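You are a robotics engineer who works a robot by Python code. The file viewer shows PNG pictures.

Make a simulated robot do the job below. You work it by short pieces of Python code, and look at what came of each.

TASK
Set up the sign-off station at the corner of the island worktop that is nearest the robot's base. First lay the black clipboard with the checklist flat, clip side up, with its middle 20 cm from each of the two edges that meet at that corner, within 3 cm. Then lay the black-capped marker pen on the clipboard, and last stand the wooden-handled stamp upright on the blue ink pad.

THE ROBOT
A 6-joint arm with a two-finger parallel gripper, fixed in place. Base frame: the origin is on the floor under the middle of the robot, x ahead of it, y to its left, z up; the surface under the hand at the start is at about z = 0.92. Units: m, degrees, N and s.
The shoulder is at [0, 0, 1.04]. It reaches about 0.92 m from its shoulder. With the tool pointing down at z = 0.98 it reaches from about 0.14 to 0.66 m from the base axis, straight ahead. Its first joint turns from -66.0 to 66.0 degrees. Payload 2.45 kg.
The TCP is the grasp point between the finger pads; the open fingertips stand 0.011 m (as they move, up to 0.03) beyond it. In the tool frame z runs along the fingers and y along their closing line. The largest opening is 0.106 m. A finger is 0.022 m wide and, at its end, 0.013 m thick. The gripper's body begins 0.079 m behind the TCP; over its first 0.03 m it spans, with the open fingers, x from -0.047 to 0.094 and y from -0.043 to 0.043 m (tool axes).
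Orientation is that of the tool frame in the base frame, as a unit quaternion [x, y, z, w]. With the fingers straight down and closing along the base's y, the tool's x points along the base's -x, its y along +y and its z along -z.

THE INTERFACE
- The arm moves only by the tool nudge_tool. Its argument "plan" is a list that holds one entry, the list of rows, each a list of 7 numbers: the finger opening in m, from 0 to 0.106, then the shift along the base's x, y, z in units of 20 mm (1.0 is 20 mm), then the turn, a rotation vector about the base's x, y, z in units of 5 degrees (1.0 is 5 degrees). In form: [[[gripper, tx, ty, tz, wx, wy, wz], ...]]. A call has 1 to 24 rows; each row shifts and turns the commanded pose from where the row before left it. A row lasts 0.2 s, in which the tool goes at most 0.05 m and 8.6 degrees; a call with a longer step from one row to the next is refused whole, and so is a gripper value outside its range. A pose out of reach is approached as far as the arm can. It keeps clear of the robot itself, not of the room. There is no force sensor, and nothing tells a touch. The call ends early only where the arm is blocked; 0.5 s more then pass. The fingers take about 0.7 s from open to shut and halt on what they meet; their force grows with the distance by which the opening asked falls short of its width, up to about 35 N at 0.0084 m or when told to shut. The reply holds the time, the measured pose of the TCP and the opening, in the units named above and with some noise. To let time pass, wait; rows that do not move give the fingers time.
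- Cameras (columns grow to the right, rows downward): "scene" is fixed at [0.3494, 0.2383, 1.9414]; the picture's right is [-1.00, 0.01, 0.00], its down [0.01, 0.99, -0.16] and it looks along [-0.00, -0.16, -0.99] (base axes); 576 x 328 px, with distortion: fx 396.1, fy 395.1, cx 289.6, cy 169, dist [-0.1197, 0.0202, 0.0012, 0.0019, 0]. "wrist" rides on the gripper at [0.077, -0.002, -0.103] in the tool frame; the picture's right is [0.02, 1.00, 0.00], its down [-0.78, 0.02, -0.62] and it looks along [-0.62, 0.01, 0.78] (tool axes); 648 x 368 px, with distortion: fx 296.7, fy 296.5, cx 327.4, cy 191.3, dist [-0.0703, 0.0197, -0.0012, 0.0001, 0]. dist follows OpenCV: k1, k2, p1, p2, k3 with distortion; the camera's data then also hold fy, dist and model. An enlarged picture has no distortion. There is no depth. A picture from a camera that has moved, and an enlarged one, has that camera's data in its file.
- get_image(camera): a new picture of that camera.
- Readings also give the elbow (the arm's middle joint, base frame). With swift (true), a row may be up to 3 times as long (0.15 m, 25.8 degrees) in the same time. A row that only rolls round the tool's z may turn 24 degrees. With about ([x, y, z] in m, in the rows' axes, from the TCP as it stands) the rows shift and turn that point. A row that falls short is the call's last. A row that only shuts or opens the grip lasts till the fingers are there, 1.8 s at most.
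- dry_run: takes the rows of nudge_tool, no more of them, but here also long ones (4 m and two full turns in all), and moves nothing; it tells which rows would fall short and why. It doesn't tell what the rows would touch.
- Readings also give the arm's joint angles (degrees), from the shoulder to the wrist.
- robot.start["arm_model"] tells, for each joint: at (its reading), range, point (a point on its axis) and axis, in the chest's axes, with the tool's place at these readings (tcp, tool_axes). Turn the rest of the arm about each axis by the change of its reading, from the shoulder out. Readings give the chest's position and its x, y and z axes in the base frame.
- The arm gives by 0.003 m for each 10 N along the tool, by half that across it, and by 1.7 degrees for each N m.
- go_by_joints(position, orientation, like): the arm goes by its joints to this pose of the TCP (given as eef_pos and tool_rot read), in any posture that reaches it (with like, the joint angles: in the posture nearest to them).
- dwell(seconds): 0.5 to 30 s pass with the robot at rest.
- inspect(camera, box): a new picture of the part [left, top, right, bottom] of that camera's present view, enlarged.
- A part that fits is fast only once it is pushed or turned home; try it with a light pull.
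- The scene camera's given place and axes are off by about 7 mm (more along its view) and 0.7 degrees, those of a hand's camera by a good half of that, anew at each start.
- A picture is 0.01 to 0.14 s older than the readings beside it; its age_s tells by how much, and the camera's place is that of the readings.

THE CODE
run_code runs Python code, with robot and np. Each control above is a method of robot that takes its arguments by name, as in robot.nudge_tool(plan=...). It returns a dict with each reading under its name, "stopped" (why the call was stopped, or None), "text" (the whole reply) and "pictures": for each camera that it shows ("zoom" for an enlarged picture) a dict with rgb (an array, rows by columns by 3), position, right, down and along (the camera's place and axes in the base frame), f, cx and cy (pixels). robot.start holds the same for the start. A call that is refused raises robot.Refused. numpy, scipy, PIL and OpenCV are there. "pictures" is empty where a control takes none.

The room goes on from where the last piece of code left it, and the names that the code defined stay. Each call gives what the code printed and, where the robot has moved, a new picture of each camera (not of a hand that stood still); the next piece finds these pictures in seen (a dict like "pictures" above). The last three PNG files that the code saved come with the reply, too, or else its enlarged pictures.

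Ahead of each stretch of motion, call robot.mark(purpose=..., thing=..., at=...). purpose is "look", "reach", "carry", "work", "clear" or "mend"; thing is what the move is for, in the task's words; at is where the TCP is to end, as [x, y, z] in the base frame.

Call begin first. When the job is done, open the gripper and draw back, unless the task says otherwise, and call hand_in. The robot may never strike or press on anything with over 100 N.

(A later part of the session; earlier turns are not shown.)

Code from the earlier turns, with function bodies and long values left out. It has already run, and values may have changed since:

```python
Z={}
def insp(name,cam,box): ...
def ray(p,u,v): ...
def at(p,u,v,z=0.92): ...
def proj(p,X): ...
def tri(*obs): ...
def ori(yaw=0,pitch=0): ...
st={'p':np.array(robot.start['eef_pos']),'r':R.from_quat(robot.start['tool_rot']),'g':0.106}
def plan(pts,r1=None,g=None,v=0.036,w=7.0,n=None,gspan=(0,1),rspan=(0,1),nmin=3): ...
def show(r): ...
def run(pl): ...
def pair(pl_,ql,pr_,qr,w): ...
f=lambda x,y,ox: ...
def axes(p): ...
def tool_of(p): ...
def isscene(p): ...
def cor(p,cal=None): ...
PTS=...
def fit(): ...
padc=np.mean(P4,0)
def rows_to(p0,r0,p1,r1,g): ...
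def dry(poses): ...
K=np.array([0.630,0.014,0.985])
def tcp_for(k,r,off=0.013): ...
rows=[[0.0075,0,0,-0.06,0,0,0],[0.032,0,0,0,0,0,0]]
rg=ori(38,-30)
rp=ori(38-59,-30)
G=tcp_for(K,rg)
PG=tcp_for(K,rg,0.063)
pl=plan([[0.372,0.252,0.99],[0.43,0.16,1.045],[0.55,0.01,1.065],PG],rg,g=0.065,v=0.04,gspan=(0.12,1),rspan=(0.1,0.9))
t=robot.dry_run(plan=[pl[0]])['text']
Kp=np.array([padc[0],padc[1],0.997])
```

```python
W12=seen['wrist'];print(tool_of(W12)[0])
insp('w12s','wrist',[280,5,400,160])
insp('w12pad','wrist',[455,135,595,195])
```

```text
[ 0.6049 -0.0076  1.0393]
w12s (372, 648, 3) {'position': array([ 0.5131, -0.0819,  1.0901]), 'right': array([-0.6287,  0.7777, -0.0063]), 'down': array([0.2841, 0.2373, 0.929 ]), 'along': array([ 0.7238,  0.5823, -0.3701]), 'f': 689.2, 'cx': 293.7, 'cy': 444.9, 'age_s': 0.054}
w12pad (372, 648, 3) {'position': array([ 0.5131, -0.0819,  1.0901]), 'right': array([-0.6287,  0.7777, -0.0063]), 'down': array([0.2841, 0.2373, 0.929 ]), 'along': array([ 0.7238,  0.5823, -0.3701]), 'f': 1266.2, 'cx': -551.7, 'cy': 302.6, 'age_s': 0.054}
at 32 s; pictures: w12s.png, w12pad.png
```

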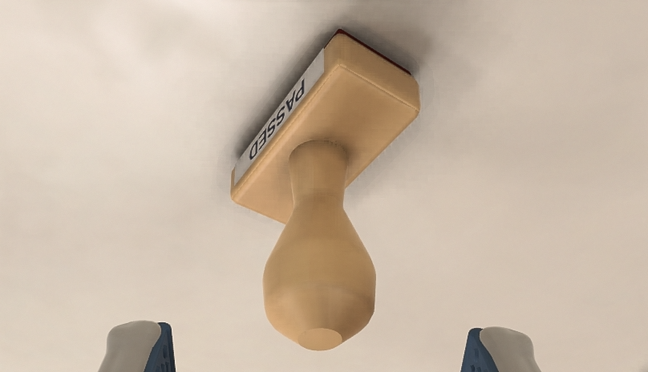

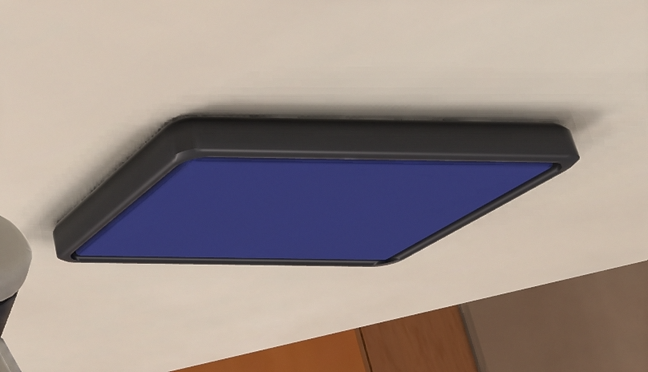

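```python
PTS['stop'].append(('w12s',321,339));PTS['srub1'].append(('w12s',339,29));PTS['srub2'].append(('w12s',411,72))
PTS['pad1'].append(('w12pad',556,166));PTS['pad2'].append(('w12pad',386,260))
PTS['pad0']=[('pad',272,42),('w12pad',188,162)];PTS['pad3']=[('pad',173,121),('w12pad',78,257)]
D=fit()
c=cor(Z['w12s']);s=D['stop']
def on_axis(c,u,v,xy):
    o,d=ray(c,u,v);k=((np.array(xy)-o[:2])@d[:2])/(d[:2]@d[:2]);return o+k*d
print('widest',on_axis(c,263,285,s[:2]),on_axis(c,376,288,s[:2]),on_axis(c,319.5,286,s[:2]))
print('neck',on_axis(c,292,200,s[:2]),on_axis(c,343,202,s[:2]))
c=cor(Z['w12pad'])
xy=at(cor(Z['pad']),275,35,0.928)[:2]
print('pad corner bottom/top',on_axis(c,178,118,xy),on_axis(c,182,153,xy))
padc=np.mean([D['pad%d'%i] for i in range(4)],0);print(padc)
```

```text
cost 23.518245276249367 w [-0.2982  0.0181  0.0518] [-0.0052 -0.003  -0.0098] s [-0.1249 -0.327  -0.3301] [-0.0022 -0.0009  0.0087] ext [0.0245 0.0007]
pfy [0.3976 0.3253 0.9225]
pfn [0.3977 0.0278 0.9223]
cff [0.3419 0.3006 0.9242]
cfn [0.2423 0.3005 0.9243]
riv [0.2706 0.3361 0.9202]
tail [ 0.6459 -0.0754  0.9233]
cap [ 0.5082 -0.0644  0.9237]
stop [0.6287 0.0139 0.9978]
pad1 [0.5578 0.3307 0.9305]
pad2 [0.6087 0.3686 0.9306]
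riv2 [0.3142 0.3356 0.922 ]
srub1 [ 0.603  -0.0015  0.9198]
srub2 [0.6004 0.0242 0.919 ]
tail2 [ 0.585  -0.075   0.9242]
pad0 [0.6187 0.2495 0.9317]
pad3 [0.6683 0.2898 0.9316]
widest [0.6381 0.0009 0.9815] [0.6179 0.0241 0.9831] [0.6291 0.0135 0.9811]
neck [0.6339 0.0074 0.9517] [0.6242 0.0186 0.9528]
pad corner bottom/top [0.6176 0.2461 0.92  ] [0.6185 0.2458 0.9303]
[0.6133 0.3096 0.9311]
at 32 s; pictures: none, as the robot has not moved
```

```python
K=np.array([0.629,0.0137,0.982]);G=tcp_for(K,rg,0.011)
st['p']=tool_of(W12)[0].copy()
robot.mark(purpose='reach',thing='wooden-handled stamp',at=[float(x) for x in G])
pl=plan([G],g=0.05,n=5)
r=run(pl);print(G)
```

```text
{'t': 33.7, 'eef_pos': [0.6256, 0.01, 0.992], 'tool_rot': [-0.313, 0.914, 0.085, 0.242], 'opening': 0.0501, 'joint angles': [6.4, 33.9, 0.0, 112.7, 22.0, 69.3, -48.3], 'stopped': None}
[0.6247 0.0103 0.9915]
at 34 s; pictures: scene, wrist
```

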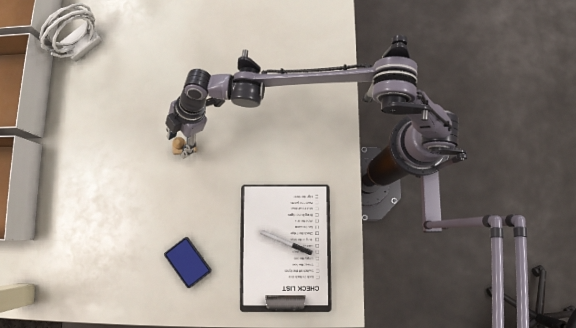

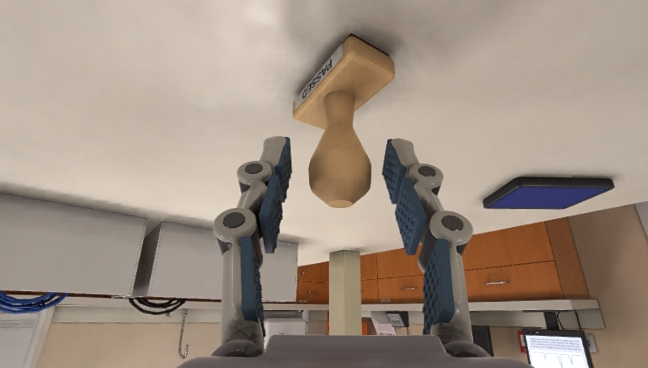

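```python
W13=seen['wrist'];t,Rt=tool_of(W13);print(t,Rt.T@(K-t))
insp('w13s','wrist',[260,25,420,225])
robot.mark(purpose='reach',thing='wooden-handled stamp',at=[float(x) for x in G])
r=run(([[0.0265,0,0,0,0,0,0]],st['p'],st['r'],0.0265))
insp('w14s','wrist',[260,25,420,225])
```

```text
[0.6253 0.0107 0.9903] [0.     0.     0.0095]
w13s (372, 648, 3) {'position': array([ 0.5336, -0.0636,  1.0413]), 'right': array([-0.6297,  0.7768, -0.0072]), 'down': array([0.2844, 0.2392, 0.9283]), 'along': array([ 0.7229,  0.5826, -0.3715]), 'f': 539.7, 'cx': 300.2, 'cy': 310.2, 'age_s': 0.042}
{'t': 34.2, 'eef_pos': [0.6256, 0.0101, 0.992], 'tool_rot': [-0.314, 0.914, 0.085, 0.242], 'opening': 0.0302, 'joint angles': [6.4, 33.9, 0.0, 112.7, 22.0, 69.3, -48.3], 'stopped': None}
w14s (372, 648, 3) {'position': array([ 0.5336, -0.0635,  1.0412]), 'right': array([-0.6298,  0.7767, -0.0073]), 'down': array([0.2843, 0.2392, 0.9284]), 'along': array([ 0.7229,  0.5826, -0.3715]), 'f': 539.7, 'cx': 300.2, 'cy': 310.2, 'age_s': 0.028}
at 34 s; pictures: scene, wrist, w13s.png, w14s.png
```

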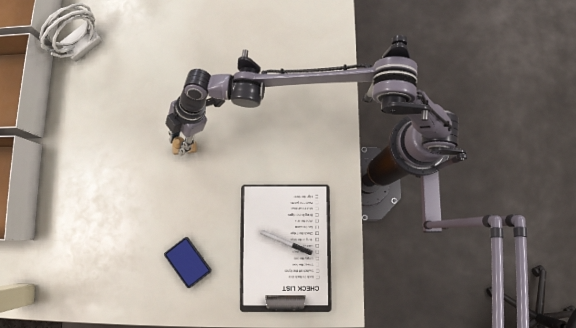

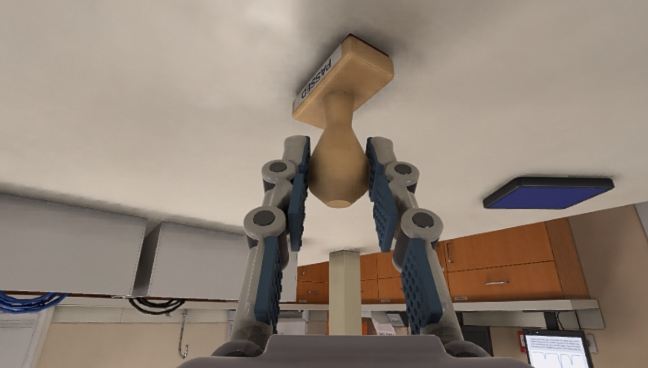

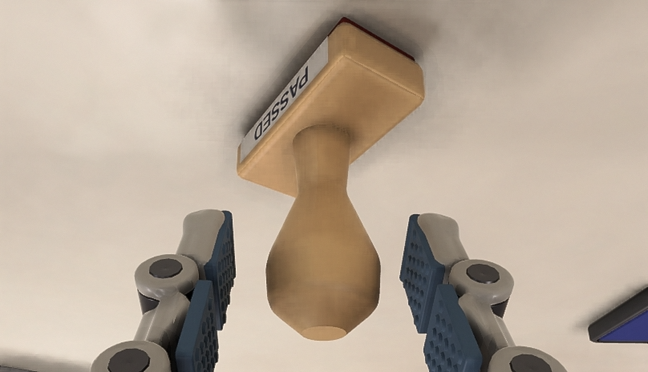

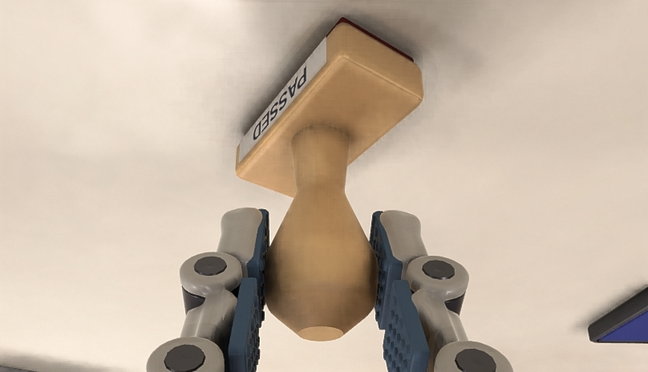

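```python
Kp=np.array([padc[0],padc[1],0.982+0.0112]);Gp=tcp_for(Kp,rp,0.0095)
st['p']=np.array([0.6253,0.0107,0.9903])
pl=plan([st['p']+[0,0.005,0.025],[0.620,0.10,1.038],[0.612,0.27,1.035],Gp+[0,0,0.012]],rp,v=0.032,rspan=(0.08,0.9))
t=robot.dry_run(plan=[pl[0]])['text'];print(Gp,len(pl[0]),t)
if 'every row' in t:
    robot.mark(purpose='carry',thing='wooden-handled stamp',at=[float(x) for x in Gp])
    r=run(pl)
    insp('w15s','wrist',[240,25,440,225])
```

```text
[0.6089 0.3113 1.0014] 14 every row is in reach
{'t': 37.4, 'eef_pos': [0.6086, 0.3101, 1.0159], 'tool_rot': [0.174, 0.95, -0.045, 0.254], 'opening': 0.0302, 'joint angles': [-34.8, 47.0, 0.0, 98.4, -25.2, 73.6, 59.3], 'stopped': None}
w15s (372, 648, 3) {'position': array([0.4989, 0.3503, 1.0647]), 'right': array([ 0.3377,  0.9412, -0.0094]), 'down': array([ 0.3521, -0.1171,  0.9286]), 'along': array([ 0.8729, -0.3169, -0.3709]), 'f': 537.9, 'cx': 300.2, 'cy': 310.0, 'age_s': 0.039}
at 37 s; pictures: scene, wrist, w15s.png
```

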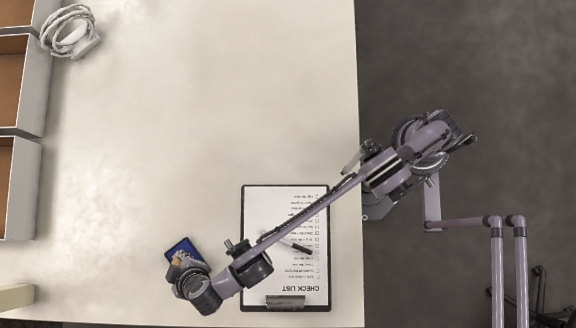

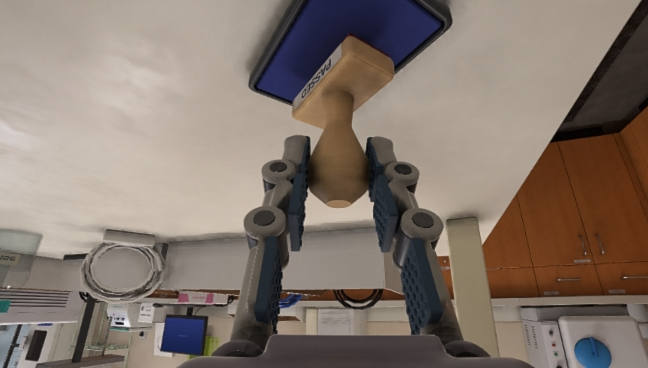

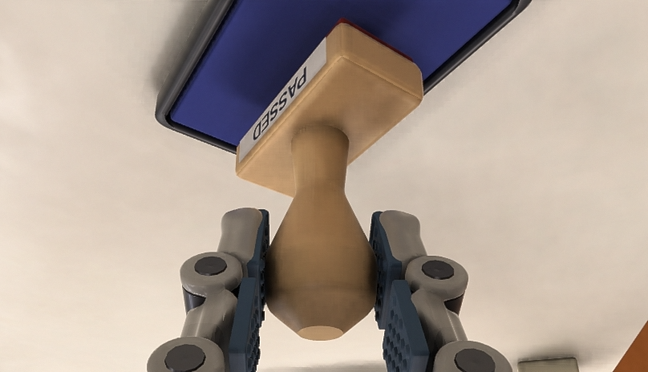

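```python
W15=seen['wrist'];t,Rt=tool_of(W15);kn=t+Rt@[0,0,0.0095];print(t,kn)
c=cor(Z['w15s']);cw=cor(W15)
print('pad0',at(c,168,120,.931),D['pad0'],'pad2',at(cw,443,24,.931),D['pad2'])
t13,R13=tool_of(W13);dR=Rt@R13.T;print('stamp axis',dR@[0,0,1])
for k in('srub1','srub2'):print(t+dR@(D[k]-t13))
print('base centre',t+dR@(np.array([0.629,0.0137,0.9195])-t13),padc)
```

```text
[0.61   0.3103 1.0138] [0.6144 0.3086 1.0055]
pad0 [0.6176 0.2502 0.931 ] [0.6187 0.2495 0.9317] pad2 [0.6073 0.3678 0.931 ] [0.6087 0.3686 0.9306]
stamp axis [0.0001 0.0023 1.    ]
[0.5879 0.3229 0.9432]
[0.6086 0.3384 0.9424]
base centre [0.6144 0.3085 0.943 ] [0.6133 0.3096 0.9311]
at 37 s; pictures: none, as the robot has not moved
```

```python
robot.mark(purpose='carry',thing='wooden-handled stamp',at=[0.609,0.311,1.001])
r=run(plan([st['p']+[-0.001,0.0005,-0.0135]],n=4))
print(tool_of(r['pictures']['wrist'])[0] if r['pictures'] else '')
p=insp('w16s','wrist',[240,25,440,225]);print(tool_of(p)[0],st['p'])
```

```text
{'t': 38.5, 'eef_pos': [0.6057, 0.3098, 1.0037], 'tool_rot': [0.174, 0.95, -0.045, 0.255], 'opening': 0.0302, 'joint angles': [-34.9, 47.2, 0.0, 100.6, -25.4, 73.7, 59.4], 'stopped': None}

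w16s (372, 648, 3) {'position': array([0.4964, 0.3502, 1.0535]), 'right': array([ 0.3369,  0.9415, -0.0099]), 'down': array([ 0.3509, -0.1158,  0.9292]), 'along': array([ 0.8737, -0.3164, -0.3694]), 'f': 537.9, 'cx': 300.2, 'cy': 310.0, 'age_s': 0.043}
[0.6076 0.3103 1.0027] [0.6079 0.3118 0.9999]
at 39 s; pictures: scene, wrist, w16s.png
```

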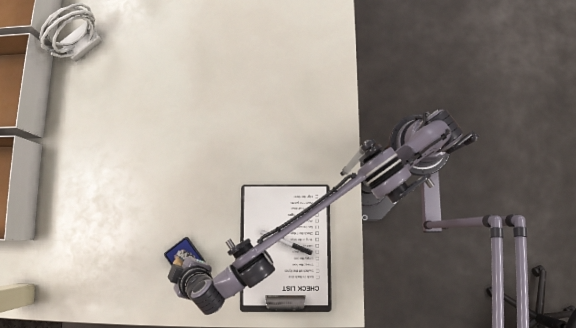

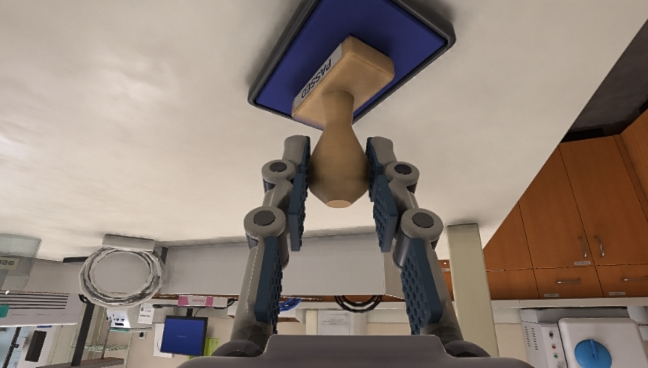

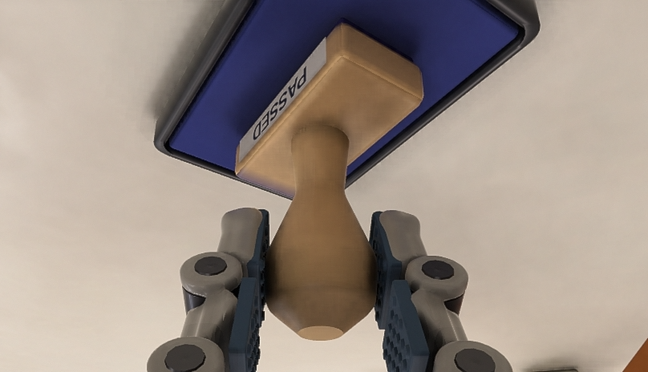

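```python
E=[0.52,0.335,1.11]
robot.mark(purpose='clear',thing='wooden-handled stamp',at=E)
st['g']=0.065
pl=plan([st['p']+rp.apply([0,0,-0.05]),E],g=0.065,v=0.036)
rows=[[0.065,0,0,0,0,0,0]]+pl[0]
r=run((rows,)+pl[1:])
```

```text
{'t': 40.8, 'eef_pos': [0.5198, 0.3362, 1.1103], 'tool_rot': [0.174, 0.95, -0.045, 0.255], 'opening': 0.0653, 'joint angles': [-42.2, 33.3, 0.0, 88.9, -27.1, 76.8, 66.2], 'stopped': None}
at 41 s; pictures: scene, wrist
```

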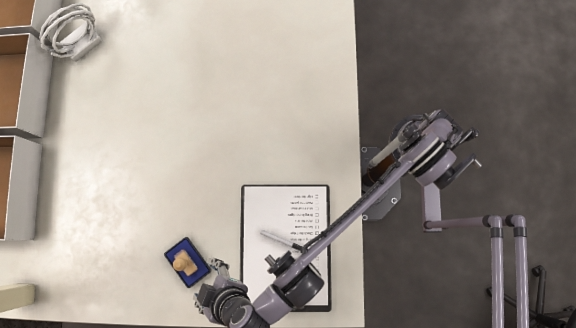

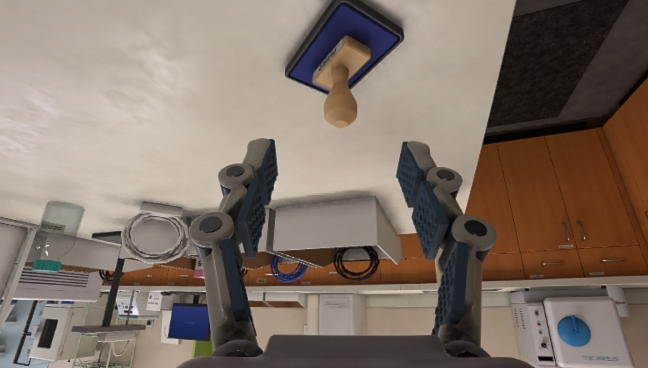

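```python
insp('fin1','scene',[230,175,380,328])
insp('fin2','scene',[150,225,230,295])
insp('fin3','wrist',[270,0,420,135])
c=cor(Z['fin1'])
a=at(c,155,18,.923);b=at(c,339,18,.923)
print(a,b,at(c,408,150,.92),at(c,40,324,.92))
```

```text
fin1 (326, 576, 3) {'position': array([0.3494, 0.2383, 1.9414]), 'right': array([-1.    ,  0.0087,  0.    ]), 'down': array([ 0.0086,  0.9866, -0.1631]), 'along': array([-0.0014, -0.1631, -0.9866]), 'f': 822.4, 'cx': 255.3, 'cy': -12.5, 'age_s': 0.075}
fin2 (326, 576, 3) {'position': array([0.3494, 0.2383, 1.9414]), 'right': array([-1.    ,  0.0087,  0.    ]), 'down': array([ 0.0086,  0.9866, -0.1631]), 'along': array([-0.0014, -0.1631, -0.9866]), 'f': 1761.4, 'cx': 741.0, 'cy': -251.1, 'age_s': 0.075}
fin3 (372, 648, 3) {'position': array([0.4086, 0.3754, 1.1598]), 'right': array([ 0.3355,  0.942 , -0.0085]), 'down': array([ 0.3491, -0.1159,  0.9299]), 'along': array([ 0.875 , -0.315 , -0.3677]), 'f': 783.9, 'cx': 275.7, 'cy': 521.3, 'age_s': 0.051}
[0.4802 0.1091 0.923 ] [0.2526 0.1098 0.923 ] [0.1719 0.2702 0.92  ] [0.609  0.4694 0.92  ]
at 41 s; pictures: fin1.png, fin2.png, fin3.png
```

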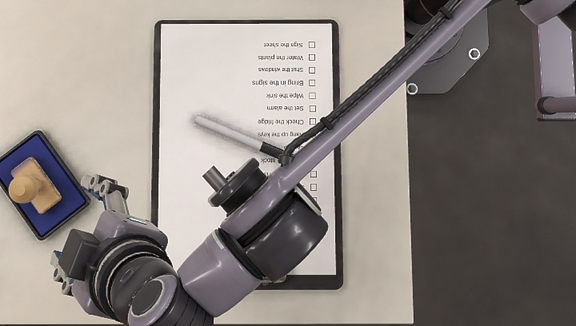

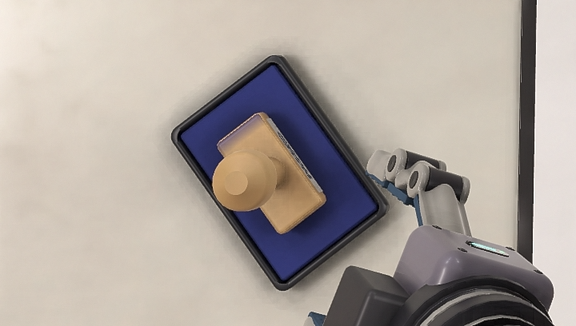

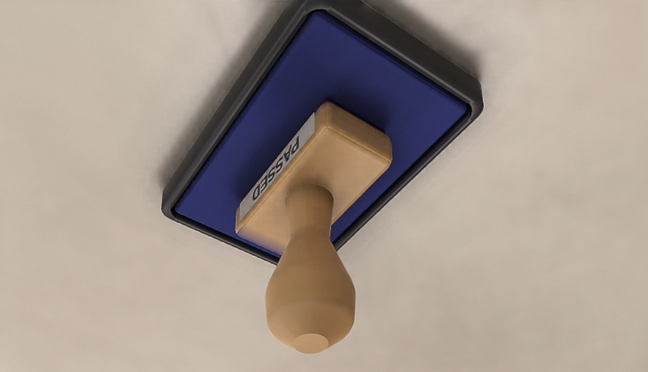

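Request:
hand_in()

```text
Handed in.
```

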